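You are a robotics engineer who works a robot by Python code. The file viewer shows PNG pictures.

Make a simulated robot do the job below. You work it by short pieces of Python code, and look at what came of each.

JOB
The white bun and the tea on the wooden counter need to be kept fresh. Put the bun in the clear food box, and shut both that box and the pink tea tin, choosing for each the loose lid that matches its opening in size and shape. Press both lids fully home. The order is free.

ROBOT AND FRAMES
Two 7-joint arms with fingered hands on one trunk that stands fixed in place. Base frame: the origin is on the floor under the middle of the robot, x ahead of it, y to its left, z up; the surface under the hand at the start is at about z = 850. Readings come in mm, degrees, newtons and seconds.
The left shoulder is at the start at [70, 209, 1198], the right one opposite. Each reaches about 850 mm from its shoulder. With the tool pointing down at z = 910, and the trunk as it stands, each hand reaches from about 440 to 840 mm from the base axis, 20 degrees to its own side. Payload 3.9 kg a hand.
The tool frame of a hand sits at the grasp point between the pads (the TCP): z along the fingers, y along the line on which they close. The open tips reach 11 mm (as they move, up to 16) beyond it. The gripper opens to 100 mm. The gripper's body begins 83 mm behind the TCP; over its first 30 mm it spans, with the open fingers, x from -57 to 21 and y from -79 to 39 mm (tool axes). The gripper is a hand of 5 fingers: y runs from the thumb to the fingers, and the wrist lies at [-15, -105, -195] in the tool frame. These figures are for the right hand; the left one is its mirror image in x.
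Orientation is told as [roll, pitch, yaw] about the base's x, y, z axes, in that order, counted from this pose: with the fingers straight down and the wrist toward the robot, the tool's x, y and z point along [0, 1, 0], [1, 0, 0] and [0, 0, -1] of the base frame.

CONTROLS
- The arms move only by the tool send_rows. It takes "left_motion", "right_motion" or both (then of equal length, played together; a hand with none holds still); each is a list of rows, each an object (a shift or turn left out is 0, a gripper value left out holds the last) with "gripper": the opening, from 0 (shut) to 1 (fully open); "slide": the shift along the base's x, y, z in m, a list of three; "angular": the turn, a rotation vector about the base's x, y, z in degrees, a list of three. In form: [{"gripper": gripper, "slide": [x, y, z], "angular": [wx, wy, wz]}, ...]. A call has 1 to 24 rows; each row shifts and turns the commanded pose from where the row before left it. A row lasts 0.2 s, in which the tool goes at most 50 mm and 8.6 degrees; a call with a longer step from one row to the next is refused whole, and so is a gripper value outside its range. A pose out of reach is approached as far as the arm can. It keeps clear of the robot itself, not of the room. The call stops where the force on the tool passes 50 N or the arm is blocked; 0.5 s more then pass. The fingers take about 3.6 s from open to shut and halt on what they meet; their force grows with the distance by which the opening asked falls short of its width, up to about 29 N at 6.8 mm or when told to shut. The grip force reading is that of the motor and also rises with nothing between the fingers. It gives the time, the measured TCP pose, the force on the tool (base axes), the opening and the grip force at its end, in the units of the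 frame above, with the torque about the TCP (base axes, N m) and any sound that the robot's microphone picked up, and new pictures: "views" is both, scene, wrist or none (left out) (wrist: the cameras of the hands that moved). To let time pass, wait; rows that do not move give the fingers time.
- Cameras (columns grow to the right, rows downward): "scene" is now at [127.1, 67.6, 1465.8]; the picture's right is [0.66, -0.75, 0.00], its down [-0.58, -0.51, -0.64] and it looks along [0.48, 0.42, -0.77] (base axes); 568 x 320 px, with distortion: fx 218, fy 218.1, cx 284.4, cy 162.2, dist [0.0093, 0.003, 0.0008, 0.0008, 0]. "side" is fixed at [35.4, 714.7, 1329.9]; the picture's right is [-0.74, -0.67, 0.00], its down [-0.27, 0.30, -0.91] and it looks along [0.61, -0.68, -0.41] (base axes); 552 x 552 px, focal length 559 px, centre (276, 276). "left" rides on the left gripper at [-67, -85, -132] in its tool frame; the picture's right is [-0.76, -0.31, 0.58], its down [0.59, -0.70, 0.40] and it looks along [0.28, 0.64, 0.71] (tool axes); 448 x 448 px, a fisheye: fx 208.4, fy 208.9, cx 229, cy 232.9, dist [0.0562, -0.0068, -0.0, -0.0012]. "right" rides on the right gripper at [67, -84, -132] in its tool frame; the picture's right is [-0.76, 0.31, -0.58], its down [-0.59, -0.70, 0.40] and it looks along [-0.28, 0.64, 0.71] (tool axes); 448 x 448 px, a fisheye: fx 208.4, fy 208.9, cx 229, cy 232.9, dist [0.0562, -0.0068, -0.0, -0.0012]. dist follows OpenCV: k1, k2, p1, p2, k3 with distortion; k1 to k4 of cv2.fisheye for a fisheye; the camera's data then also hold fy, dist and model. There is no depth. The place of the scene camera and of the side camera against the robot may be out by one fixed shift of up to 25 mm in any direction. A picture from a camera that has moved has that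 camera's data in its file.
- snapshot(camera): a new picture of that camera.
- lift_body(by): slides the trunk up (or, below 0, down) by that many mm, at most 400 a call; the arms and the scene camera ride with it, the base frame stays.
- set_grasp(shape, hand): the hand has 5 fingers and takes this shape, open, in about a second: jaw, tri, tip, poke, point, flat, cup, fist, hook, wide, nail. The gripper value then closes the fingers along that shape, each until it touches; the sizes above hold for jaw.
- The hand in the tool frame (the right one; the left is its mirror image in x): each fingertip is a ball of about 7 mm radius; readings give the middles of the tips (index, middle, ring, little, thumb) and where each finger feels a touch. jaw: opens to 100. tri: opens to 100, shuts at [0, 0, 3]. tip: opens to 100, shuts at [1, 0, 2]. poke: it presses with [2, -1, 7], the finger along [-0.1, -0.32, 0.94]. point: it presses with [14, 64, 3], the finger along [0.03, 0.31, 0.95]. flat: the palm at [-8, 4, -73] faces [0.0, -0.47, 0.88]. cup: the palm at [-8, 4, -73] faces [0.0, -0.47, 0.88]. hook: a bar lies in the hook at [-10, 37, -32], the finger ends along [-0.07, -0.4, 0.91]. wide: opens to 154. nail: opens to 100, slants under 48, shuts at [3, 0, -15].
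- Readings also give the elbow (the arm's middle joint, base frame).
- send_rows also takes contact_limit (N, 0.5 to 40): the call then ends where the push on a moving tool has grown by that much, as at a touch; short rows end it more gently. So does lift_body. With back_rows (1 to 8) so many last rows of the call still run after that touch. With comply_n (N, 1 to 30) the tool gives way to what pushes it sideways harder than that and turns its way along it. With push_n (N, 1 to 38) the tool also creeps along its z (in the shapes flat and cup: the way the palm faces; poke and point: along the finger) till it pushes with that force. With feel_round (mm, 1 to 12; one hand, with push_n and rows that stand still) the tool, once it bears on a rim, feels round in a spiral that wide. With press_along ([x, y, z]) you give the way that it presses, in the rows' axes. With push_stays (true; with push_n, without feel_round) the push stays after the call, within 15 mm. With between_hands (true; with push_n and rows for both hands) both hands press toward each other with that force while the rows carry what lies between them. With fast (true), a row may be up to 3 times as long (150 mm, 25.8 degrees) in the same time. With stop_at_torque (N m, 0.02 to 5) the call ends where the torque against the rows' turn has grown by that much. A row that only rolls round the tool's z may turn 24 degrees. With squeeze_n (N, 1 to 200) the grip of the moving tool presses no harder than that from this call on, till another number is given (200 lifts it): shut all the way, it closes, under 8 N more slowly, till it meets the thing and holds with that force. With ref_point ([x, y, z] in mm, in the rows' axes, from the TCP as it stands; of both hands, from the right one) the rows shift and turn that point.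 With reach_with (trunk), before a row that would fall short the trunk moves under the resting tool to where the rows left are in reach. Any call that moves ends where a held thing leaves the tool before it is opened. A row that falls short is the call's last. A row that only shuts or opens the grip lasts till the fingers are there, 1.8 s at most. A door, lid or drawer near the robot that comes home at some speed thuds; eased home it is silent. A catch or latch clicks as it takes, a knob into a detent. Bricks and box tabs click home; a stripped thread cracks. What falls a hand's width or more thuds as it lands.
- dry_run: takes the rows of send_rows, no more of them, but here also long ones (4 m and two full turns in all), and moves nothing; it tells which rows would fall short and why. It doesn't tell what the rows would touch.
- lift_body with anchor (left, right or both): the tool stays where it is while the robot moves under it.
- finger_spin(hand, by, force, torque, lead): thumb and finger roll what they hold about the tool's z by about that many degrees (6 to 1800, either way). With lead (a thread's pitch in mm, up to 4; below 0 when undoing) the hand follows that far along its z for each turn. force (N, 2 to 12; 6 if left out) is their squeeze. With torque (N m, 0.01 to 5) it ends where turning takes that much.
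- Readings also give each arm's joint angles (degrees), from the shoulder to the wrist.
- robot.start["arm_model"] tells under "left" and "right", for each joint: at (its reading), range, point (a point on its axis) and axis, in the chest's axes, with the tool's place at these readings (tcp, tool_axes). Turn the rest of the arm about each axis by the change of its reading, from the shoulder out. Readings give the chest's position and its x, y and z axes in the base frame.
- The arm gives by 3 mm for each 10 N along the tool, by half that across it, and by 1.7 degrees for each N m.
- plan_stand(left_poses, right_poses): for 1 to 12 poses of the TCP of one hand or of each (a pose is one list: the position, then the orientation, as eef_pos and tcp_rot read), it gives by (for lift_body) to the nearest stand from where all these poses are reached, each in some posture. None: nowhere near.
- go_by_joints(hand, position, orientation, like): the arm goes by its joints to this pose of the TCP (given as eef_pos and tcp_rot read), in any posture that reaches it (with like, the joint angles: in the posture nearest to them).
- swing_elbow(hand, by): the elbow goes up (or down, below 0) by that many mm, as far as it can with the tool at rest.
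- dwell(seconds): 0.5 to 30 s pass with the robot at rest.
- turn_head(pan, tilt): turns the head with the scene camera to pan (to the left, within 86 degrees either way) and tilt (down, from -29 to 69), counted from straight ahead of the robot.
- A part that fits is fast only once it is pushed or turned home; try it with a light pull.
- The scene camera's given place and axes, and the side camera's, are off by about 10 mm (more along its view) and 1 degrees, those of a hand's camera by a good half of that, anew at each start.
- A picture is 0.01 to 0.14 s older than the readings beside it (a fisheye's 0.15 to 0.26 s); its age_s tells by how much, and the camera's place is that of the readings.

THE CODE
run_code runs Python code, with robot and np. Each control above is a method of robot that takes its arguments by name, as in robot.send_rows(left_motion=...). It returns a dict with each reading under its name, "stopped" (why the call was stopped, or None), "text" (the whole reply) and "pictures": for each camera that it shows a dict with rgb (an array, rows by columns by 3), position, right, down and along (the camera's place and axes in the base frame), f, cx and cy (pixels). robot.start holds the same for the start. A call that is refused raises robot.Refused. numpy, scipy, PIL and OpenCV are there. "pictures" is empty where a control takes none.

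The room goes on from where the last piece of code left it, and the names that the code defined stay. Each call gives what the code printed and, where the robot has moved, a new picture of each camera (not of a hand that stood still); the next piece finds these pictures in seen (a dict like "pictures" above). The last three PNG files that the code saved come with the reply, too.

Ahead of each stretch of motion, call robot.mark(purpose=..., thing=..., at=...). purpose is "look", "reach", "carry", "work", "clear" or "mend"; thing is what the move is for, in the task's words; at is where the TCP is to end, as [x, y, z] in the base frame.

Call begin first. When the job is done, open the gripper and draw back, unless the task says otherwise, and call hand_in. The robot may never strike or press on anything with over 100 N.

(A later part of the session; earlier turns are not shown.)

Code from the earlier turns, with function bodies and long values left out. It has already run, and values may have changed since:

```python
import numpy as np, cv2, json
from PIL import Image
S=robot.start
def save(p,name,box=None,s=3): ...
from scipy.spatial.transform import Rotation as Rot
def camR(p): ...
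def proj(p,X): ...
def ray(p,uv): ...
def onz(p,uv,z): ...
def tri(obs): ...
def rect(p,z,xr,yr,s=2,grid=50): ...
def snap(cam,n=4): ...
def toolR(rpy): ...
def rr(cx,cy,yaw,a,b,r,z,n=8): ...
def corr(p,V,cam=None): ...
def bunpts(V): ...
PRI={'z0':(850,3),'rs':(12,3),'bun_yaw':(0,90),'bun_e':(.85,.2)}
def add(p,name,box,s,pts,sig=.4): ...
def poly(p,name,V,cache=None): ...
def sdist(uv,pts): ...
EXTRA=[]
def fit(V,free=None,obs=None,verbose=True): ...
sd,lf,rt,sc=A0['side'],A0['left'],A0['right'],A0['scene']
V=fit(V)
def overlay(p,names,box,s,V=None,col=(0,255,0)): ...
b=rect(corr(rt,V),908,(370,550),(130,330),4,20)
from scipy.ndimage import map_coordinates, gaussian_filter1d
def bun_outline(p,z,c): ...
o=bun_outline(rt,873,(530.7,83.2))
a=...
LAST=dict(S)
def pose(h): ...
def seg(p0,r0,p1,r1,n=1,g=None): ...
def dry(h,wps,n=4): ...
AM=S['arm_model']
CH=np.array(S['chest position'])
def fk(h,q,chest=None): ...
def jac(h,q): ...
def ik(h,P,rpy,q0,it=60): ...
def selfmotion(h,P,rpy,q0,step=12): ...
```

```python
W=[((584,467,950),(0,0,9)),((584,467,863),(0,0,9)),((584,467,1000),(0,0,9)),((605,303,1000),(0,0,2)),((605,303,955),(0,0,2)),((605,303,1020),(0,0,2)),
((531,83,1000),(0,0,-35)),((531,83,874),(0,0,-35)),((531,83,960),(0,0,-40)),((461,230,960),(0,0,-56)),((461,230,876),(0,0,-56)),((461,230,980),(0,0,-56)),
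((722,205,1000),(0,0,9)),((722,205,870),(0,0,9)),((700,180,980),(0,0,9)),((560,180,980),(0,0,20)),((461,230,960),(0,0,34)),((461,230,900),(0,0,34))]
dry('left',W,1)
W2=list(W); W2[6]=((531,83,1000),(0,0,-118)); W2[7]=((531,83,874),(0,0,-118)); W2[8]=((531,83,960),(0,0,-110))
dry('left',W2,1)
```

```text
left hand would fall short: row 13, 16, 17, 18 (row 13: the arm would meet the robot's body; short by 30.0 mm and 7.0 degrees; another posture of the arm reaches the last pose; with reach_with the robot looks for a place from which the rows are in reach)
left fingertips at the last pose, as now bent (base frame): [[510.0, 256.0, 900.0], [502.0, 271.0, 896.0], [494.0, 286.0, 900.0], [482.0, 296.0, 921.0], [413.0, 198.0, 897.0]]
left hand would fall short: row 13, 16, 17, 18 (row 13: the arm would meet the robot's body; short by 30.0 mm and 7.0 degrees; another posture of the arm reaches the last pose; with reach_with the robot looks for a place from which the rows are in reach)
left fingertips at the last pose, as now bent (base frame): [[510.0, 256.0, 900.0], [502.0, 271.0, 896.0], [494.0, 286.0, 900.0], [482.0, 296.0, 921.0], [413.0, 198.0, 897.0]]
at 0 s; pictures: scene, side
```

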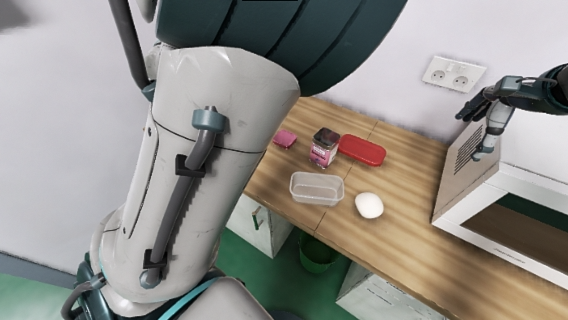

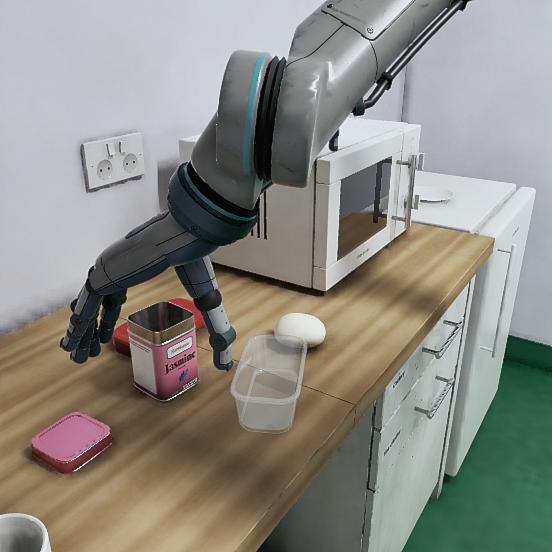

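```python
qg=[88,60,70,110,20,80,-120]
for h,P,r in [('left',(584,467,950),(0,0,9)),('left',(584,467,863),(0,0,9)),('left',(584,467,1000),(0,0,9)),('left',(605,303,1000),(0,0,2)),('left',(605,303,955),(0,0,2)),('left',(531,83,960),(0,0,-30)),('left',(531,83,874),(0,0,-118)),('left',(461,230,960),(0,0,-56)),('left',(461,230,876),(0,0,-56)),('left',(722,215,980),(0,0,9)),('left',(722,215,870),(0,0,9)),('left',(461,230,960),(0,0,34))]:
    print(h,P,r)
    res=selfmotion(h,P,r,qg) or selfmotion(h,P,r,[125,25,20,100,30,30,-60])
    for q,pts in res[::3]: print('   ',np.round(q),'elbow',np.round(pts[3]))
```

```text
[ 101.   75.   54.   85.   66.   35. -157.] elbow [ 171.  480. 1200.]
    [ 119.   68.   27.   85.   75.   26. -151.] elbow [ 190.  469. 1235.]
    [ 128.   54.    7.   85.   93.   12. -147.] elbow [ 224.  440. 1280.]
    [ 128.   46.   -1.   85.  120.    5. -162.] elbow [ 244.  418. 1298.]
left (584, 467, 1000) (0, 0, 9)
no ik
    [ 83. -17. -98.  91. 159. -95. -37.] elbow [ 352.  153. 1166.]
    [ 99. -17. -80.  91. 141. -81. -50.] elbow [ 352.  154. 1236.]
    [114. -11. -62.  91. 122. -65. -61.] elbow [ 338.  177. 1303.]
    [128.  -2. -47.  91. 102. -48. -69.] elbow [ 311.  221. 1359.]
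    [138.  11. -34.  91.  78. -32. -68.] elbow [ 276.  277. 1390.]
    [144.  21. -25.  91.  50. -22. -56.] elbow [ 246.  324. 1397.]
    [148.  28. -20.  91.  21. -18. -37.] elbow [ 227.  354. 1393.]
    [150.  35. -15.  91.  -6. -17. -15.] elbow [ 212.  379. 1385.]
    [152.  42. -10.  91. -33. -20.   6.] elbow [ 195.  405. 1370.]
    [154.  53.  -2.  91. -58. -30.  26.] elbow [ 173.  440. 1338.]
    [150.  69.  16.  91. -75. -45.  36.] elbow [ 150.  475. 1278.]
    [132.  78.  41.  91. -82. -56.  39.] elbow [ 142.  487. 1233.]
    [109.  81.  68.  91. -84. -61.  39.] elbow [ 141.  489. 1211.]
    [ 85.  82.  95.  91. -86. -65.  40.] elbow [ 140.  489. 1195.]
    [ 61.  81. 122.  91. -88. -69.  40.] elbow [ 141.  488. 1177.]
left (605, 303, 1000) (0, 0, 2)
    [  57.   65.  129.  102.   34.   83. -169.] elbow [ 200.  460. 1137.]
    [  78.   69.  104.  102.   43.   74. -162.] elbow [ 198.  467. 1178.]
    [ 100.   69.   78.  102.   51.   67. -156.] elbow [ 198.  468. 1214.]
    [ 121.   65.   53.  102.   59.   58. -151.] elbow [ 200.  461. 1255.]
    [ 138.   56.   29.  102.   71.   45. -144.] elbow [ 206.  439. 1309.]
    [ 146.   41.   12.  102.   90.   28. -140.] elbow [ 218.  391. 1367.]
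    [ 148.   27.    1.  102.  116.   15. -148.] elbow [ 232.  338. 1400.]
    [ 148.   20.   -3.  102.  144.   10. -168.] elbow [ 239.  309. 1411.]
left (605, 303, 955) (0, 0, 2)
    [  46.   62.  136.  101.   30.   79. -169.] elbow [ 194.  454. 1108.]
    [  66.   68.  111.  101.   39.   71. -160.] elbow [ 197.  465. 1153.]
    [  88.   69.   85.  101.   46.   63. -154.] elbow [ 200.  467. 1190.]
    [ 109.   66.   59.  101.   53.   55. -147.] elbow [ 206.  462. 1229.]
    [ 128.   59.   35.  101.   63.   44. -139.] elbow [ 216.  445. 1279.]
    [ 138.   44.   15.  101.   76.   28. -129.] elbow [ 233.  402. 1339.]
    [ 141.   27.    1.  101.   96.   10. -126.] elbow [ 254.  338. 1381.]
    [ 141.   20.   -3.  101.  124.    4. -144.] elbow [ 262.  309. 1391.]
    [ 141.   18.   -4.  101.  150.    3. -169.] elbow [ 264.  300. 1392.]
left (531, 83, 960) (0, 0, -30)
    [  61.   52.  115.  116.   34.   78. -171.] elbow [ 249.  419. 1113.]
    [  82.   55.   92.  116.   44.   67. -161.] elbow [ 257.  428. 1171.]
    [ 103.   53.   69.  116.   52.   55. -151.] elbow [ 263.  422. 1230.]
    [ 122.   45.   47.  116.   61.   41. -140.] elbow [ 267.  398. 1295.]
    [ 136.   31.   30.  116.   70.   23. -126.] elbow [ 266.  345. 1362.]
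    [ 143.   17.   19.  116.   67.    8. -104.] elbow [ 261.  282. 1403.]
    [144.  12.  16. 116.  45.   4. -77.] elbow [ 258.  261. 1412.]
    [145.  11.  15. 116.  21.   3. -51.] elbow [ 258.  254. 1414.]
    [145.  10.  15. 116.  -4.   2. -25.] elbow [ 257.  249. 1416.]
    [145.   8.  14. 116. -29.   3.   1.] elbow [ 256.  243. 1417.]
    [146.   6.  13. 116. -54.   4.  27.] elbow [ 255.  233. 1420.]
    [147.  -1.   9. 116. -77.  11.  51.] elbow [ 250.  197. 1425.]
    [149. -23.  -1. 116. -82.  33.  61.] elbow [ 232.   96. 1411.]
left (531, 83, 874) (0, 0, -118)
no ik
    [ 113.  -20.  -20.   72.   90.  -91. -119.] elbow [ 333.  117. 1278.]
    [ 115.   -7.   -2.   72.   65.  -79. -116.] elbow [ 341.  174. 1294.]
    [ 114.    7.   15.   72.   39.  -72. -107.] elbow [ 344.  234. 1288.]
    [108.  19.  33.  72.  14. -70. -95.] elbow [ 342.  286. 1262.]
    [ 99.  28.  53.  72.  -8. -74. -81.] elbow [ 334.  325. 1220.]
    [ 85.  34.  76.  72. -26. -83. -69.] elbow [ 323.  346. 1169.]
    [ 70.  34. 100.  72. -40. -95. -58.] elbow [ 310.  347. 1115.]
    [  55.   29.  125.   72.  -51. -110.  -48.] elbow [ 295.  328. 1061.]
left (461, 230, 960) (0, 0, -56)
no ik
    [ 139.  -18.  -31.  120.  112.  -77. -116.] elbow [ 271.  132. 1392.]
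    [ 148.   -1.  -21.  120.   91.  -57. -120.] elbow [ 248.  213. 1427.]
    [ 153.   16.  -14.  120.   68.  -40. -116.] elbow [ 220.  295. 1430.]
    [ 156.   30.   -9.  120.   41.  -29. -101.] elbow [ 198.  355. 1413.]
    [158.  40.  -5. 120.  13. -26. -81.] elbow [ 181.  396. 1389.]
    [158.  50.  -2. 120. -13. -27. -59.] elbow [ 166.  429. 1360.]
    [158.  62.   4. 120. -37. -34. -37.] elbow [ 149.  461. 1315.]
    [150.  76.  18. 120. -54. -46. -21.] elbow [ 133.  486. 1251.]
    [129.  83.  42. 120. -59. -54. -15.] elbow [ 126.  492. 1215.]
    [104.  85.  68. 120. -61. -57. -13.] elbow [ 124.  493. 1200.]
    [ 79.  85.  94. 120. -62. -59. -12.] elbow [ 123.  493. 1190.]
    [ 54.  85. 120. 120. -63. -61. -11.] elbow [ 122.  493. 1179.]
    [ 30.  82. 146. 120. -65. -65.  -9.] elbow [ 120.  491. 1160.]
left (461, 230, 876) (0, 0, -56)
no ik
    [ 121.  -22.  -34.  116.  129.  -82. -123.] elbow [ 317.  117. 1319.]
    [ 130.   -5.  -23.  116.  111.  -62. -132.] elbow [ 308.  193. 1363.]
    [ 136.   13.  -14.  116.   90.  -42. -137.] elbow [ 284.  279. 1380.]
    [ 139.   29.   -7.  116.   65.  -27. -131.] elbow [ 255.  352. 1368.]
    [ 140.   40.   -2.  116.   38.  -19. -113.] elbow [ 234.  394. 1348.]
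    [140.  47.   2. 116.  10. -16. -91.] elbow [ 219.  419. 1331.]
    [140.  54.   5. 116. -16. -17. -68.] elbow [ 205.  439. 1311.]
    [137.  62.  11. 116. -41. -22. -46.] elbow [ 187.  460. 1282.]
    [127.  73.  27. 116. -60. -32. -29.] elbow [ 163.  480. 1235.]
    [106.  80.  51. 116. -67. -40. -23.] elbow [ 148.  487. 1201.]
    [ 82.  81.  77. 116. -70. -44. -20.] elbow [ 140.  489. 1181.]
    [ 57.  81. 103. 116. -71. -48. -19.] elbow [ 134.  489. 1165.]
    [ 33.  79. 129. 116. -74. -53. -17.] elbow [ 127.  487. 1145.]
left (722, 215, 980) (0, 0, 9)
    [  65.   32.  128.   70.   14.   88. -169.] elbow [ 310.  342. 1107.]
    [  78.   38.  105.   70.   32.   78. -158.] elbow [ 312.  362. 1156.]
    [  93.   38.   81.   70.   49.   68. -148.] elbow [ 314.  364. 1207.]
    [ 107.   34.   57.   70.   67.   56. -141.] elbow [ 317.  348. 1257.]
    [ 118.   25.   36.   70.   88.   43. -138.] elbow [ 319.  315. 1301.]
    [ 123.   14.   18.   70.  114.   31. -141.] elbow [ 321.  271. 1329.]
    [ 125.    5.    6.   70.  142.   24. -154.] elbow [ 321.  231. 1341.]
left (722, 215, 870) (0, 0, 9)
    [  49.   23.  144.   64.    1.   78. -172.] elbow [ 291.  303. 1036.]
    [  59.   31.  121.   64.   18.   71. -159.] elbow [ 301.  336. 1079.]
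    [  73.   35.   96.   64.   35.   62. -147.] elbow [ 313.  350. 1127.]
    [  87.   34.   71.   64.   51.   52. -137.] elbow [ 324.  345. 1175.]
    [  99.   28.   47.   64.   69.   40. -129.] elbow [ 336.  322. 1220.]
    [ 107.   18.   26.   64.   91.   28. -125.] elbow [ 344.  283. 1254.]
    [ 110.    8.   10.   64.  118.   18. -132.] elbow [ 349.  241. 1270.]
    [ 111.    1.    0.   64.  147.   13. -148.] elbow [ 350.  213. 1274.]
left (461, 230, 960) (0, 0, 34)
    [  28.   58.  145.  135.  -19.  133. -148.] elbow [ 170.  445. 1064.]
    [  46.   67.  127.  135.   -5.  123. -133.] elbow [ 180.  464. 1117.]
    [  68.   71.  104.  135.    5.  116. -123.] elbow [ 186.  471. 1159.]
    [  92.   71.   80.  135.   13.  109. -115.] elbow [ 192.  471. 1196.]
    [ 114.   68.   56.  135.   21.  101. -106.] elbow [ 198.  465. 1238.]
    [134.  59.  35. 135.  31.  89. -95.] elbow [ 204.  446. 1295.]
    [147.  43.  21. 135.  44.  72. -80.] elbow [ 211.  399. 1365.]
    [154.  24.  12. 135.  56.  52. -65.] elbow [ 213.  319. 1425.]
    [157.   2.   5. 135.  65.  31. -49.] elbow [ 208.  218. 1453.]
    [158. -16.   1. 135.  62.  13. -27.] elbow [ 200.  128. 1444.]
at 0 s; pictures: none, as the robot has not moved
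```

```python
q0=np.array(AM['left']['at'])
res=selfmotion('left',(580,464,960),(0,0,9),[125,75,45,88,-90,-45,40])
for q,pts in res[::2]:
    dev=[];
    for t in np.linspace(0,1,11):
        p,R,_,_=fk('left',q0+(q-q0)*t); dev.append(np.r_[p,np.degrees(np.arccos(-R[2,2]))])
    dev=np.array(dev); print(np.round(q),np.round(pts[3]),'mid',dev[5],'t.8',dev[8])
print(onz(corr(lf,V),[(232,290),(180,235),(185,190)],850))
save(lf,'a.png',(110,150,290,340),5)
```

```text
code11:7: RuntimeWarning: invalid value encountered in arccos
  p,R,_,_=fk('left',q0+(q-q0)*t); dev.append(np.r_[p,np.degrees(np.arccos(-R[2,2]))])
[ 39.  78. 141.  92. -94. -66.  40.] [ 136.  487. 1153.] mid [350.4 -24.8 782.4  36. ] t.8 [575.6 137.6 874.   22.7]
[ 54.  81. 123.  92. -92. -62.  40.] [ 137.  489. 1170.] mid [381.   36.5 775.5  31.5] t.8 [574.9 162.2 869.9  19.2]
[ 70.  82. 105.  92. -91. -60.  40.] [ 138.  489. 1182.] mid [411.6  99.8 778.8  26.4] t.8 [577.1 191.3 871.4  15.1]
[ 86.  82.  88.  92. -90. -57.  40.] [ 139.  490. 1192.] mid [440.1 164.9 792.   21.4] t.8 [580.1 227.  877.1  10.8]
[102.  82.  70.  92. -89. -55.  40.] [ 140.  489. 1203.] mid [464.  231.2 814.   16.8] t.8 [582.3 269.1 886.6   6.8]
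[118.  80.  52.  92. -88. -52.  40.] [ 142.  488. 1215.] mid [481.3 297.3 843.5  12.7] t.8 [581.6 316.  899.3   3.3]
[132.  77.  34.  92. -86. -48.  40.] [ 146.  486. 1234.] mid [490.3 361.4 878.7   9.4] t.8 [576.5 365.3 914.1   1.7]
[144.  71.  17.  92. -81. -41.  39.] [ 155.  477. 1266.] mid [491.7 418.  916.2   7.1] t.8 [567.1 411.3 929.    2.7]
[148.  60.   4.  92. -72. -29.  34.] [ 172.  456. 1308.] mid [492.2 455.9 948.8   6.3] t.8 [559.2 443.8 942.1   3.8]
[148.  50.  -5.  92. -58. -20.  24.] [ 192.  430. 1339.] mid [496.7 477.3 972.4   7.5] t.8 [556.7 463.2 952.7   5.1]
[147.  44.  -9.  92. -41. -15.  11.] [ 206.  410. 1355.] mid [502.4 492.5 988.7  10.2] t.8 [556.3 476.6 960.1   6.8]
[146.  39. -12.  92. -23. -12.  -5.] [ 216.  396. 1363.] mid [ 506.8  506.2 1001.2   13.4] t.8 [555.3 488.1 965.2   8.6]
[145.  36. -14.  92.  -6. -11. -20.] [ 224.  385. 1369.] mid [ 509.2  519.9 1012.    16.7] t.8 [552.6 498.7 968.7  10.4]
[144.  33. -16.  92.  12. -11. -35.] [ 231.  374. 1373.] mid [ 509.2  534.2 1022.    20. ] t.8 [547.8 508.5 971.   12.1]
[143.  30. -18.  92.  31. -12. -50.] [ 239.  361. 1377.] mid [ 506.1  549.2 1031.9   23.2] t.8 [540.7 517.4 972.6  13.6]
[141.  26. -21.  92.  50. -15. -64.] [ 250.  345. 1380.] mid [ 499.   565.1 1042.1   26.4] t.8 [531.  525.  973.7  15.1]
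[139.  20. -25.  92.  69. -20. -75.] [ 265.  321. 1380.] mid [ 486.   582.  1053.4   29.5] t.8 [518.  531.  975.1  16.6]
[134.  12. -32.  92.  87. -29. -79.] [ 287.  285. 1374.] mid [ 466.   598.6 1066.5   32.5] t.8 [502.5 534.9 977.7  18.2]
[127.   3. -40.  92. 102. -41. -78.] [ 311.  243. 1355.] mid [ 441.6  612.8 1080.3   35.2] t.8 [487.4 537.4 981.7  19.7]
[119.  -5. -50.  92. 115. -52. -73.] [ 331.  206. 1323.] mid [ 415.5  624.6 1093.8   37.5] t.8 [474.5 540.2 986.5  20.7]
[110. -11. -61.  92. 128. -64. -66.] [ 345.  177. 1282.] mid [ 388.7  634.8 1106.8   39.2] t.8 [464.3 544.6 991.8  20.9]
[100. -16. -73.  92. 139. -74. -58.] [ 353.  157. 1237.] mid [ 361.6  644.2 1119.2   40.2] t.8 [457.  551.5 997.8  20.1]
[ 89. -18. -85.  92. 151. -84. -49.] [ 353.  148. 1189.] mid [ 334.5  653.2 1131.1   40.5] t.8 [ 452.8  561.4 1005.2   18.2]
[ 78. -18. -97.  92. 163. -93. -39.] [ 348.  149. 1142.] mid [ 307.7  662.4 1142.8   40. ] t.8 [ 451.5  574.7 1015.1   15.2]
[[411.1 627.4 850. ]
 [583.9 828.1 850. ]
 [759.6 847.7 850. ]]
at 0 s; pictures: a.png
```

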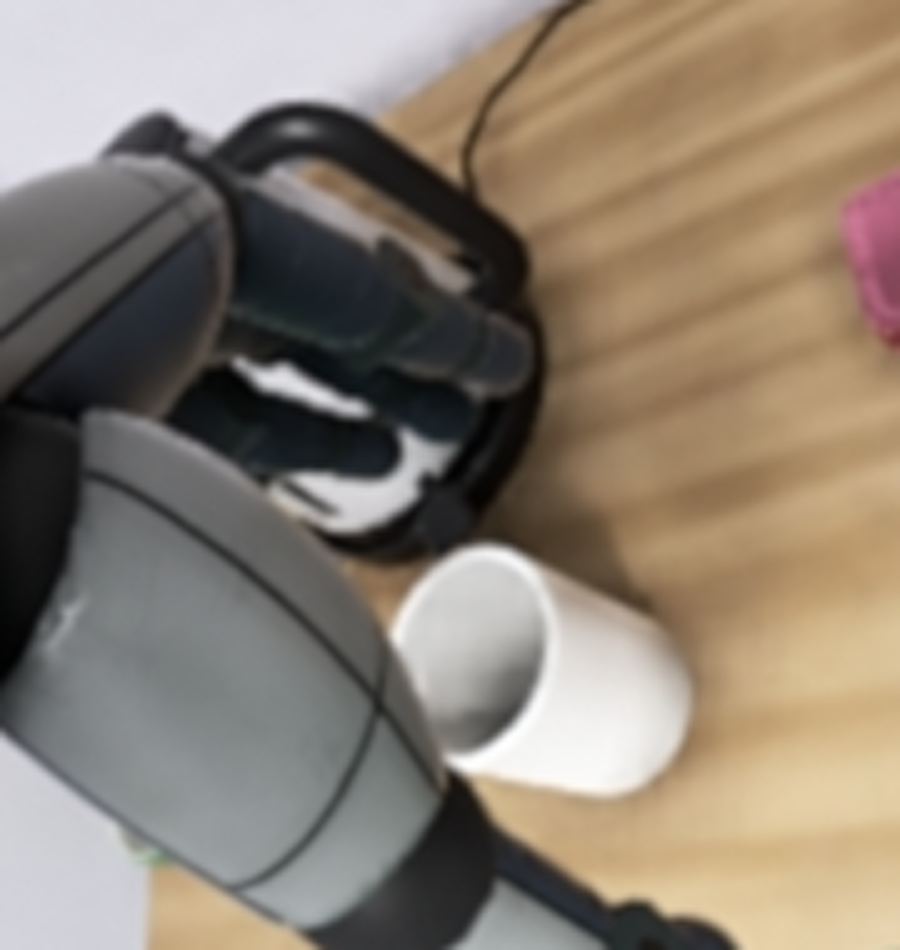

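```python
def upd(r,show=True,h='left'):
    LAST.update({k:v for k,v in r.items() if k not in('pictures',)})
    if show: print('\n'.join(l for l in r['text'].split('\n') if not l.startswith(('right_' if h=='left' else 'left_','chest axes','head','trunk'))))
    return r
robot.mark(purpose='reach',thing='pink tin lid',at=[584,466,862])
upd(robot.set_grasp(shape='tri',hand='left'))
upd(robot.go_by_joints(hand='left',position=[578,466,975],orientation=[0,0,8.8],like=[149,60,4,92,-72,-30,34]))
```

```text
time: 0.9
left_eef_pos: [372.8, 469.6, 1083.6]
left_tcp_rot: [0.0, -0.1, 26.7]
left_contact_force: [-0.4, 0.9, 0.3]
left_ft_torque: [-0.01, -0.02, -0.01]
left_grip_width: 100.0
left_grip_force: 0.2
left_shape: tri
left_fingertips: [[-8.5, 55.2, -0.5], [8.7, 56.1, 3.7], [24.1, -14.5, -34.8], [35.0, -13.1, -41.2], [0.6, -58.2, 3.3]]
left_joint angles: [152.9, -17.5, -61.7, 131.4, -108.3, 50.7, 81.0]
left_elbow: [209.4, 148.7, 1444.7]
chest position: [0.1, -0.4, 1198.2]
time: 3.7
left_eef_pos: [578.7, 466.5, 975.3]
left_tcp_rot: [0.4, 0.0, 8.9]
left_contact_force: [0.7, 0.2, -0.1]
left_ft_torque: [0.02, 0.02, 0.01]
left_grip_width: 100.0
left_grip_force: 0.1
left_shape: tri
left_fingertips: [[-8.5, 55.2, -0.5], [8.7, 56.1, 3.7], [23.6, -16.5, -40.7], [33.6, -15.6, -48.0], [0.6, -58.2, 3.3]]
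left_joint angles: [151.8, 59.0, 1.6, 92.5, -69.8, -30.8, 32.9]
left_elbow: [168.3, 454.4, 1316.7]
chest position: [-0.0, -0.3, 1198.0]
at 4 s; pictures: scene, left, side
```

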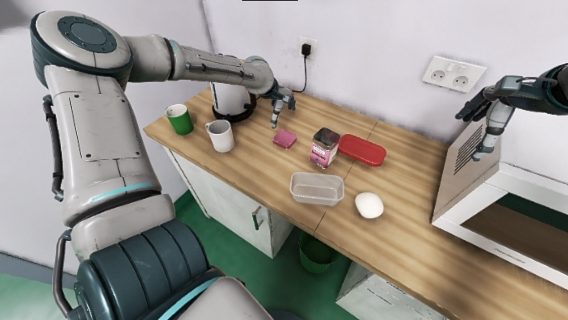

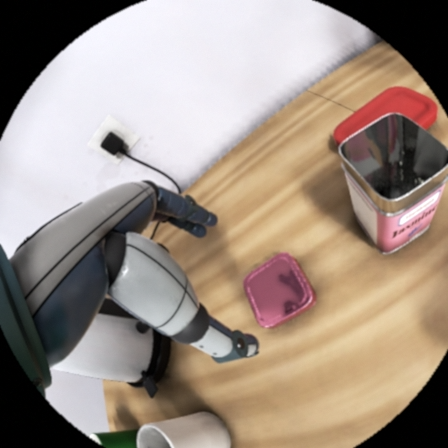

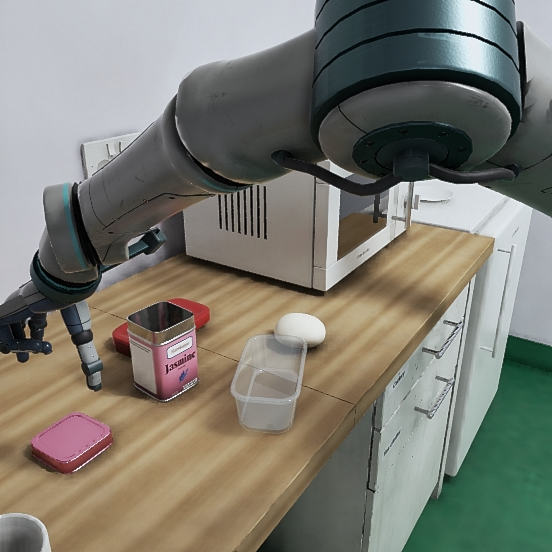

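```python
def tips(L=None,h='left'):
    L=L or LAST
    return np.array(L[h+'_eef_pos'])+np.array(L[h+'_fingertips'])@toolR(L[h+'_tcp_rot']).T
def snaps(n=4,cams=('scene','side','left')):
    A={k:snap(k,n if k in('left','right') else 2) for k in cams}
    for p in A.values(): p['L']=dict(LAST)
    return A
def ball(p,c,r=7):
    d=c-p['position']; d/=np.linalg.norm(d); a=np.cross(d,[0,0,1.]); a/=np.linalg.norm(a); b=np.cross(d,a); t=np.linspace(0,2*np.pi,33)
    return c+r*(np.outer(np.cos(t),a)+np.outer(np.sin(t),b))
A1=snaps(6); T=tips()
p=A1['left']; Image.fromarray(overlay(p,['p_top','p_bot']+[ball(p,T[i]) for i in(0,1,4)],(170,190,330,370),7)).save('a.png')
Image.fromarray(overlay(p,['tin_top','tin_bead','tin_bot','H_red'],(320,80,448,260),7)).save('b.png')
p=A1['side']; Image.fromarray(overlay(p,['H_red']+[ball(p,T[i]) for i in(0,1,2,3,4)],(0,280,220,410),7)).save('c.png')
```

```text
at 4 s; pictures: a.png, b.png, c.png
```

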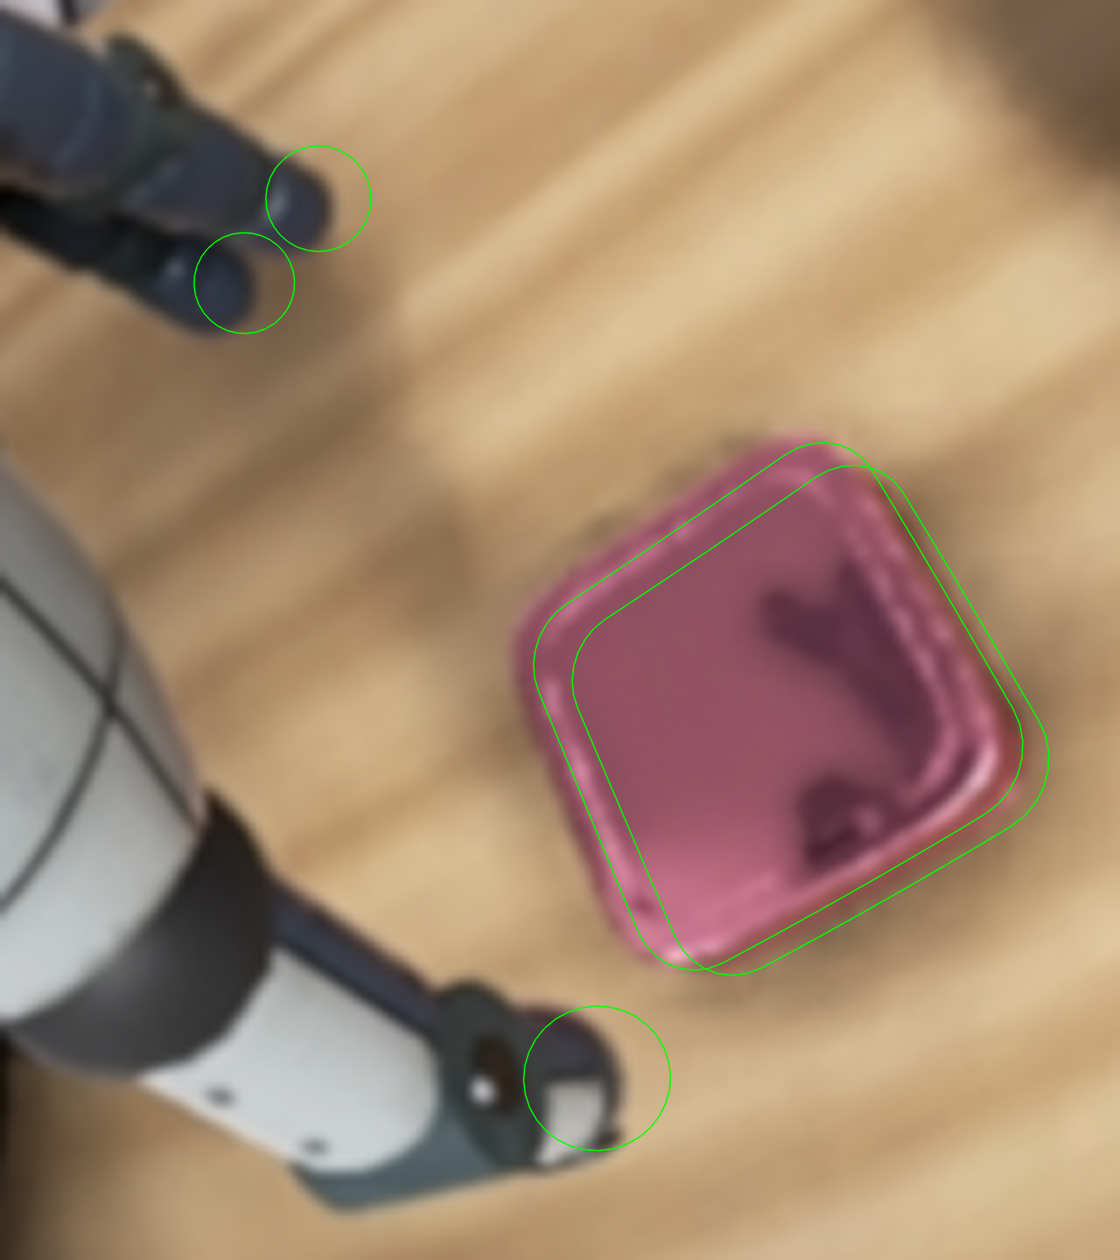

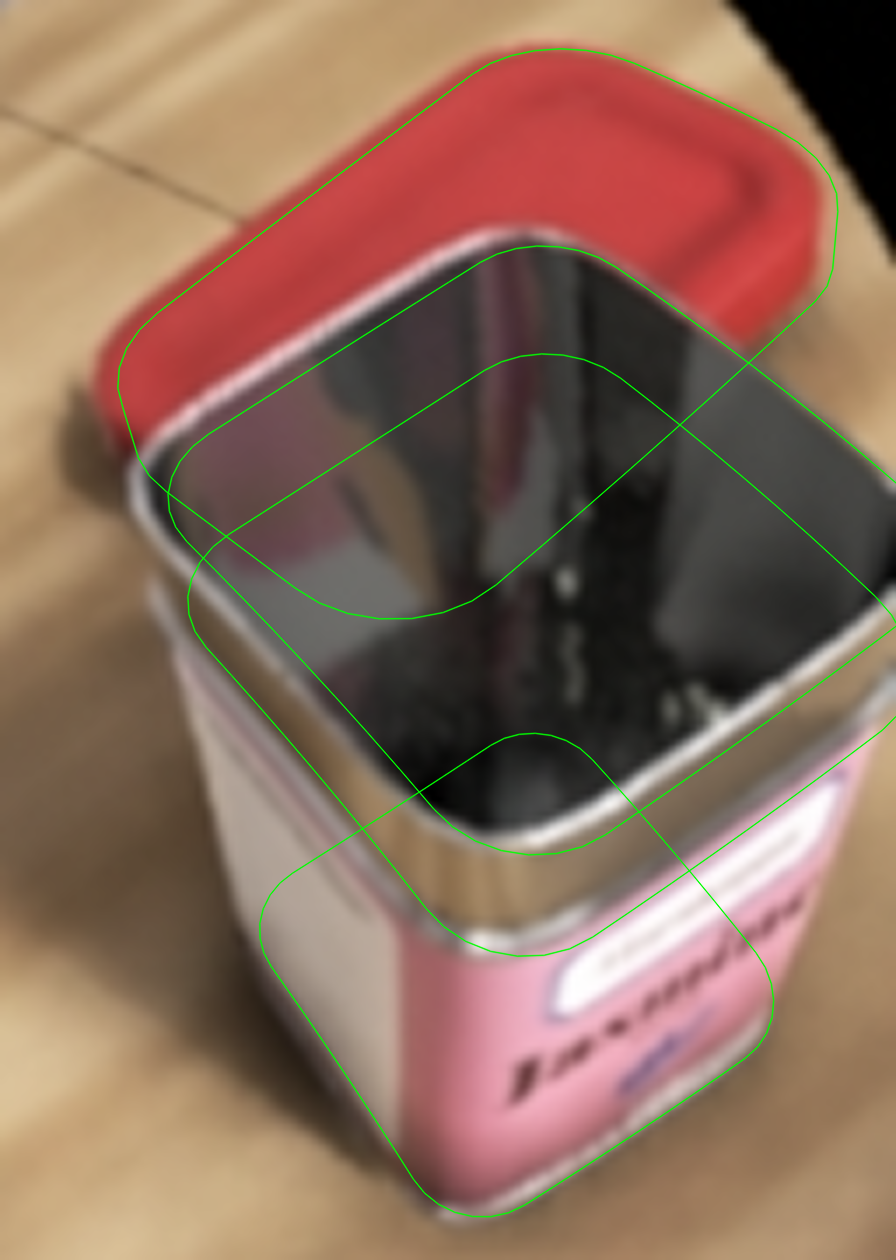

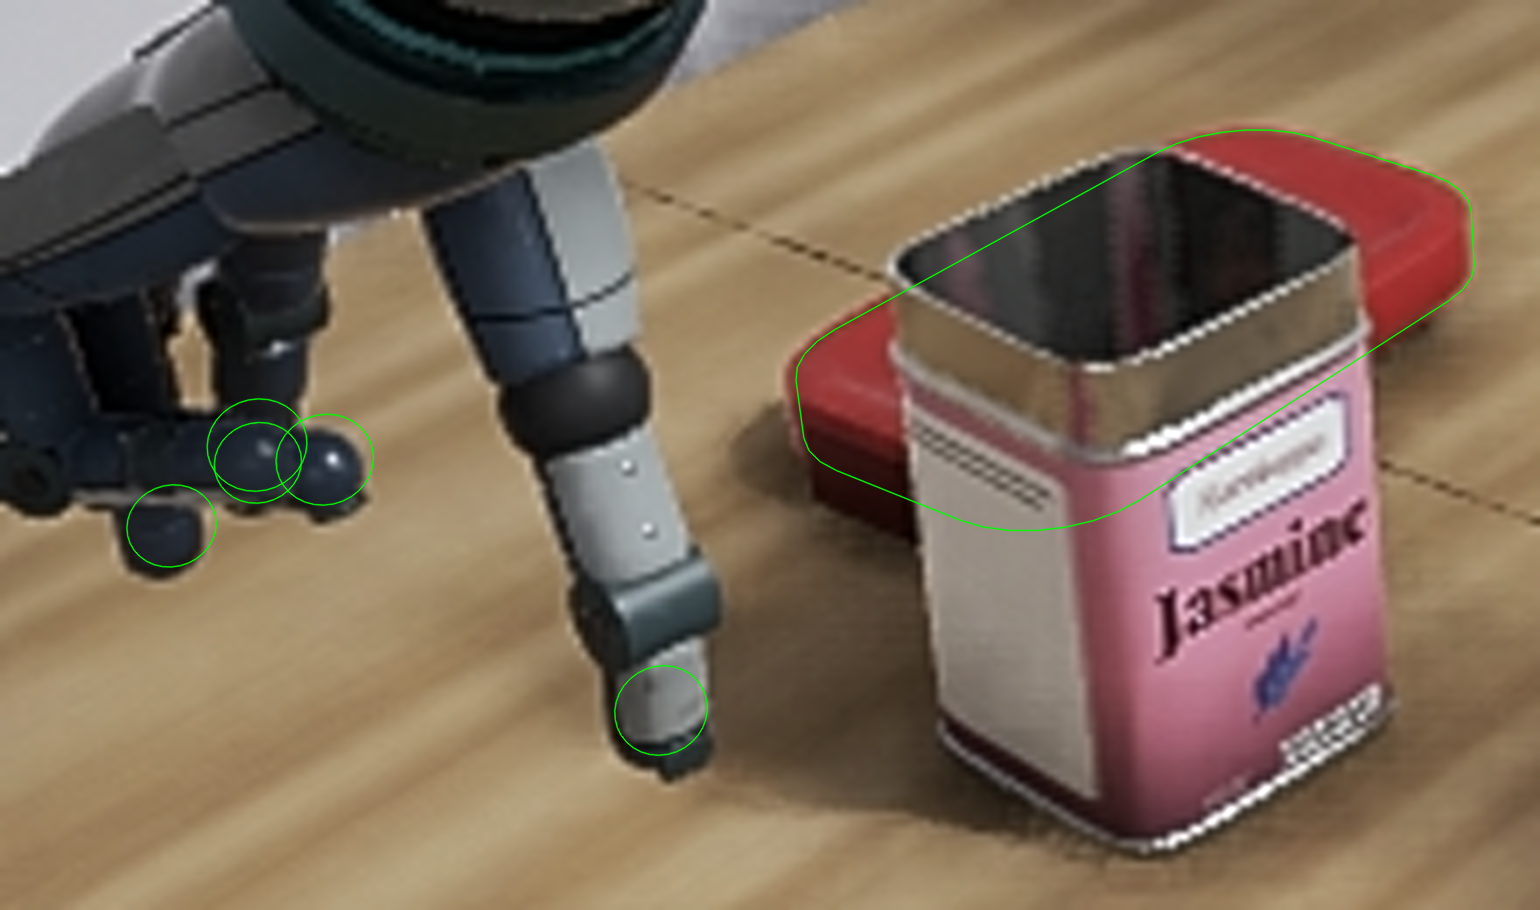

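```python
p=A1['left']
add(p,'p_top',(170,190),7,[(513,660),(528,612),(570,575),(660,515),(750,452),(800,436),(845,452),(890,525),(945,620),(995,715),(1000,765),(970,808),(880,862),(780,918),(715,955),(665,965),(625,940),(580,850),(540,750)],.5)
add(p,'tin_top',(320,80),7,[(135,490),(150,448),(200,410),(320,330),(440,255),(500,230),(560,238),(640,280),(730,345),(885,597),(800,658),(700,730),(600,803),(540,835),(480,840),(420,815),(340,730),(240,620),(165,545)],.5)
add(p,'tin_bead',(320,80),7,[(158,600),(240,705),(340,830),(410,910),(480,942),(560,922),(700,830),(880,695)],.8)
add(p,'tin_bot',(320,80),7,[(450,1213),(520,1187),(600,1133),(680,1080),(755,1025)],.6)
add(p,'H_red',(320,80),7,[(92,385),(115,335),(190,270),(300,188),(400,112),(470,60),(540,42),(620,52),(720,100),(795,145),(823,200),(815,280),(770,328)],.5)
add(p,'seam',(320,80),7,[(5,107),(130,168),(240,220)],.5)
add(A1['side'],'H_red',(0,280),7,[(787,385),(800,350),(840,320),(885,295),(1190,137),(1250,128),(1320,138),(1400,165),(1455,188),(1472,230),(1465,285),(1420,317),(1375,345)],.4)
add(A1['side'],'seam',(0,280),7,[(660,195),(820,255)])
PTS=[]
def addpt(p,X,box,s,uv,sig): PTS.append((p,np.array(X),(np.array(uv)+.5)/s-.5+np.array(box[:2]),sig))
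for i,uv in [(0,(281,208)),(1,(205,285)),(4,(546,1085))]: addpt(A1['left'],T[i],(170,190),7,uv,.8 if i<4 else 1.3)
for i,uv in [(1,(161,536)),(3,(318,473)),(2,(250,472)),(4,(658,720))]: addpt(A1['side'],T[i],(0,280),7,uv,.7)
EXTRA[:]=[lambda W:[(proj(corr(p,W),X)[0]-uv)/s for p,X,uv,s in PTS]]
PRI['z0']=(850,4)
V=fit(V); print(np.array(EXTRA[0](V)))
```

```text
z0 850.55±0.77; tx 607.93±0.65; ty 301.06±0.58; tyaw 2.66±0.34; ta 71.77±0.36; tb 72.18±0.39; tr 12.73±0.51; th 112.46±0.41; tneck 19.45±0.31; px 586.22±0.67; py 464.92±0.49; pyaw 9.03±0.37; pa 75.21±0.45; pb 75.36±0.37; pr 13.15±0.69; ph 16.82±0.31; bx 464.83±0.74; by 227.32±0.82; byaw 34.40±0.31; ba 84.74±0.55; bb 159.08±0.91; br 23.74±1.17; bh 57.66±0.52; btap 15.80±1.22; rx 726.56±0.85; ry 213.67±0.84; ryaw 9.23±0.36; ra 96.30±1.05; rb 168.02±1.06; rr 28.01±1.37; rh 27.34±0.55; rs 17.09±0.95; sy 193.35±0.84; sk 0.16±0.00; bun_x 534.87±0.97; bun_y 80.44±1.11; bun_a 84.87±0.81; bun_b 84.20±0.80; bun_h 46.26±1.21; bun_yaw 8.81±9.11; bun_e 0.94±0.05; scene0 7.15±2.89; scene1 7.77±2.90; scene2 -1.81±2.62; scene3 0.45±0.21; scene4 0.22±0.22; scene5 0.57±0.16; side0 12.59±1.93; side1 -3.22±1.24; side2 -1.89±1.94; side3 0.19±0.09; side4 -0.04±0.14; side5 0.05±0.10; left0 7.58±0.55; left1 -1.92±0.50; left2 6.47±0.81; left3 0.52±0.09; left4 0.24±0.10; left5 0.43±0.11; right0 2.48±1.80; right1 0.82±1.53; right2 -4.73±1.47; right3 0.44±0.15; right4 -0.21±0.19; right5 0.43±0.15
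[('side', 'tin_top', 0.31), ('side', 'tin_bead', 0.14), ('side', 'tin_bot', 0.35), ('side', 'p_top', 0.4), ('side', 'p_bot', 0.22), ('side', 'b_rim', 0.3), ('side', 'b_bot', 0.44), ('side', 'seam', 0.37), ('side', 'seam', 0.41), ('side', 'seam', 0.12), ('right', 'tin_top', 0.22), ('right', 'tin_bot', 0.43), ('right', 'p_top', 0.32), ('right', 'H_red', 0.3), ('right', 'seam', 0.49), ('right', 'seam', 0.37), ('right', 'b_rim', 0.42), ('right', 'H_bun', 0.4), ('left', 'tin_top', 0.48), ('left', 'tin_bot', 0.38), ('left', 'H_red', 0.3), ('left', 'seam', 0.27), ('left', 'p_top', 0.66), ('left', 'b_rim', 0.54), ('scene', 'tin_top', 0.24), ('scene', 'p_top', 0.18), ('scene', 'H_red', 0.32), ('scene', 'b_rim', 0.24), ('scene', 'seam', 0.16), ('scene', 'H_bun', 0.57), ('side', 'H_bun', 0.6), ('left', 'p_top', 0.31), ('left', 'tin_top', 0.32), ('left', 'tin_bead', 0.24), ('left', 'tin_bot', 0.86), ('left', 'H_red', 0.36), ('left', 'seam', 0.54), ('side', 'H_red', 0.16), ('side', 'seam', 0.04)]
[[  0.1  -0.1]
 [  0.8   0.9]
 [ -1.6   0.3]
 [  0.6   0.2]
 [-14.5  -3.1]
 [ 13.3   0.1]
 [ -1.1   1.1]]
at 4 s; pictures: none, as the robot has not moved
```

```python
PTS[4]=(PTS[4][0],T[2],PTS[4][2],.7); PTS[5]=(PTS[5][0],T[3],PTS[5][2],.7)
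V=fit(V,verbose=False); print({k:round(V[k],1) for k in ['z0','px','py','pyaw','ph','tx','ty','tyaw','th']})
from scipy.spatial.transform import Slerp
def path(wps,h='left',v=40,w=7.5,g=None,rad=25,nmin=2):
    """smooth rows through waypoints [(pos,rpy)], corners rounded, eased ends; g=(from,to)"""
    p,r=pose(h); P=np.array([p]+[np.array(a,float) for a,b in wps]); Rs=Rot.from_euler('xyz',[r]+[b for a,b in wps],degrees=True)
    d=[max(np.linalg.norm(P[i+1]-P[i])/v,np.degrees((Rs[i+1]*Rs[i].inv()).magnitude())/w,1e-3) for i in range(len(wps))]
    s=np.r_[0,np.cumsum(d)]; Lt=s[-1]; n=max(nmin,int(np.ceil(Lt+1.4)))
    wt=np.ones(n)
    if n>=3: wt[0]=.5; wt[-1]=.35
    if n>=5: wt[-2]=.75
    u=np.r_[0,np.cumsum(wt)]/wt.sum()*Lt; u[-1]=Lt; sl=Slerp(s,Rs)
    def at(x):
        k=min(rad/v,x,Lt-x); xs=np.linspace(x-k,x+k,9); return np.array([np.interp(xs,s,P[:,j]).mean() for j in range(3)])
    Q=np.array([at(x) for x in u]); RR=sl(np.clip(u,0,Lt)); rows=[]
    for i in range(n):
        row={'slide':[float(a) for a in (Q[i+1]-Q[i])/1000],'angular':[float(a) for a in (RR[i+1]*RR[i].inv()).as_rotvec(degrees=True)]}
        if g is not None: row['gripper']=float(g[0]+(g[1]-g[0])*(i+1)/n) if isinstance(g,tuple) else g
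        rows.append(row)
    return rows
def go(wps,h='left',show=True,v=40,w=7.5,g=None,rad=25,nmin=2,**kw):
    return upd(robot.send_rows(**{h+'_motion':path(wps,h,v,w,g,rad,nmin)},**kw),show,h)
r=go([((V['px'],V['py'],915),(0,0,V['pyaw'])),((V['px'],V['py'],867),(0,0,V['pyaw']))],v=25,g=0.9)
```

```text
{'z0': np.float64(850.5), 'px': np.float64(586.4), 'py': np.float64(465.1), 'pyaw': np.float64(9.0), 'ph': np.float64(16.8), 'tx': np.float64(608.1), 'ty': np.float64(301.1), 'tyaw': np.float64(2.7), 'th': np.float64(112.5)}
time: 5.4
left_eef_pos: [585.0, 464.2, 865.5]
left_tcp_rot: [-0.4, 0.1, 9.0]
left_contact_force: [-0.5, 0.5, -0.3]
left_ft_torque: [0.0, -0.05, 0.0]
left_grip_width: 93.0
left_grip_force: 0.1
left_shape: tri
left_fingertips: [[-7.9, 50.7, 1.2], [8.9, 51.6, 4.7], [23.6, -16.5, -40.7], [34.8, -15.3, -48.8], [0.5, -53.1, 2.9]]
left_joint angles: [128.0, 53.5, 6.1, 85.1, -78.0, -12.0, 37.3]
left_elbow: [223.4, 439.2, 1282.8]
left joints allow a turn about the tool's z of: [0.0, 0.0]
chest position: [-0.0, -0.4, 1198.5]
at 5 s; pictures: scene, left, side
```

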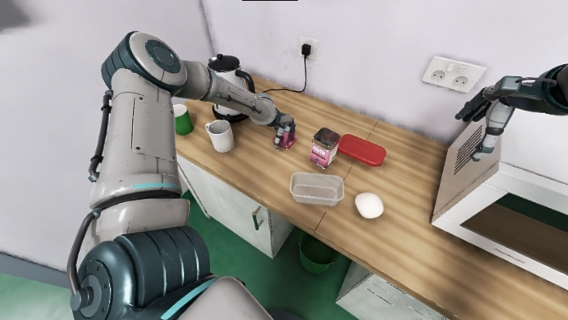

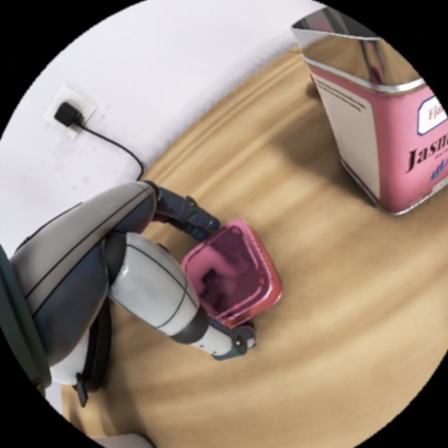

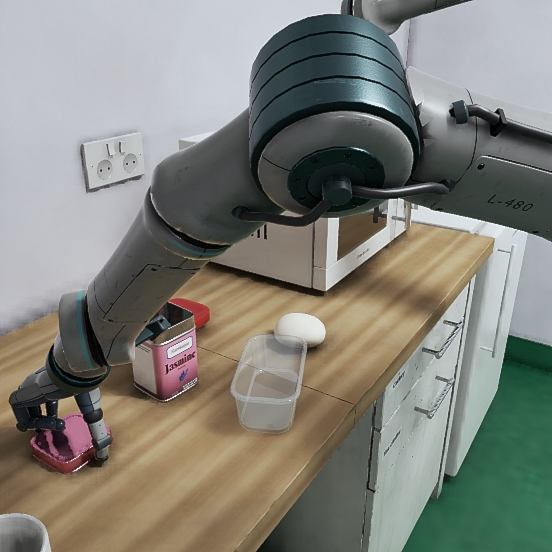

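```python
A2=snaps(6); T=tips()
p=A2['left']; Image.fromarray(overlay(p,['p_top','p_bot']+[ball(p,T[i]) for i in(0,1,4)],(160,190,320,370),7)).save('a.png')
Image.fromarray(overlay(p,['tin_top','tin_bead','tin_bot'],(280,0,448,225),5)).save('b.png')
p=A2['side']; Image.fromarray(overlay(p,['p_top','p_bot']+[ball(p,T[i]) for i in(0,1,2,3,4)],(0,380,130,490),9)).save('c.png')
```

```text
at 5 s; pictures: a.png, b.png, c.png
```

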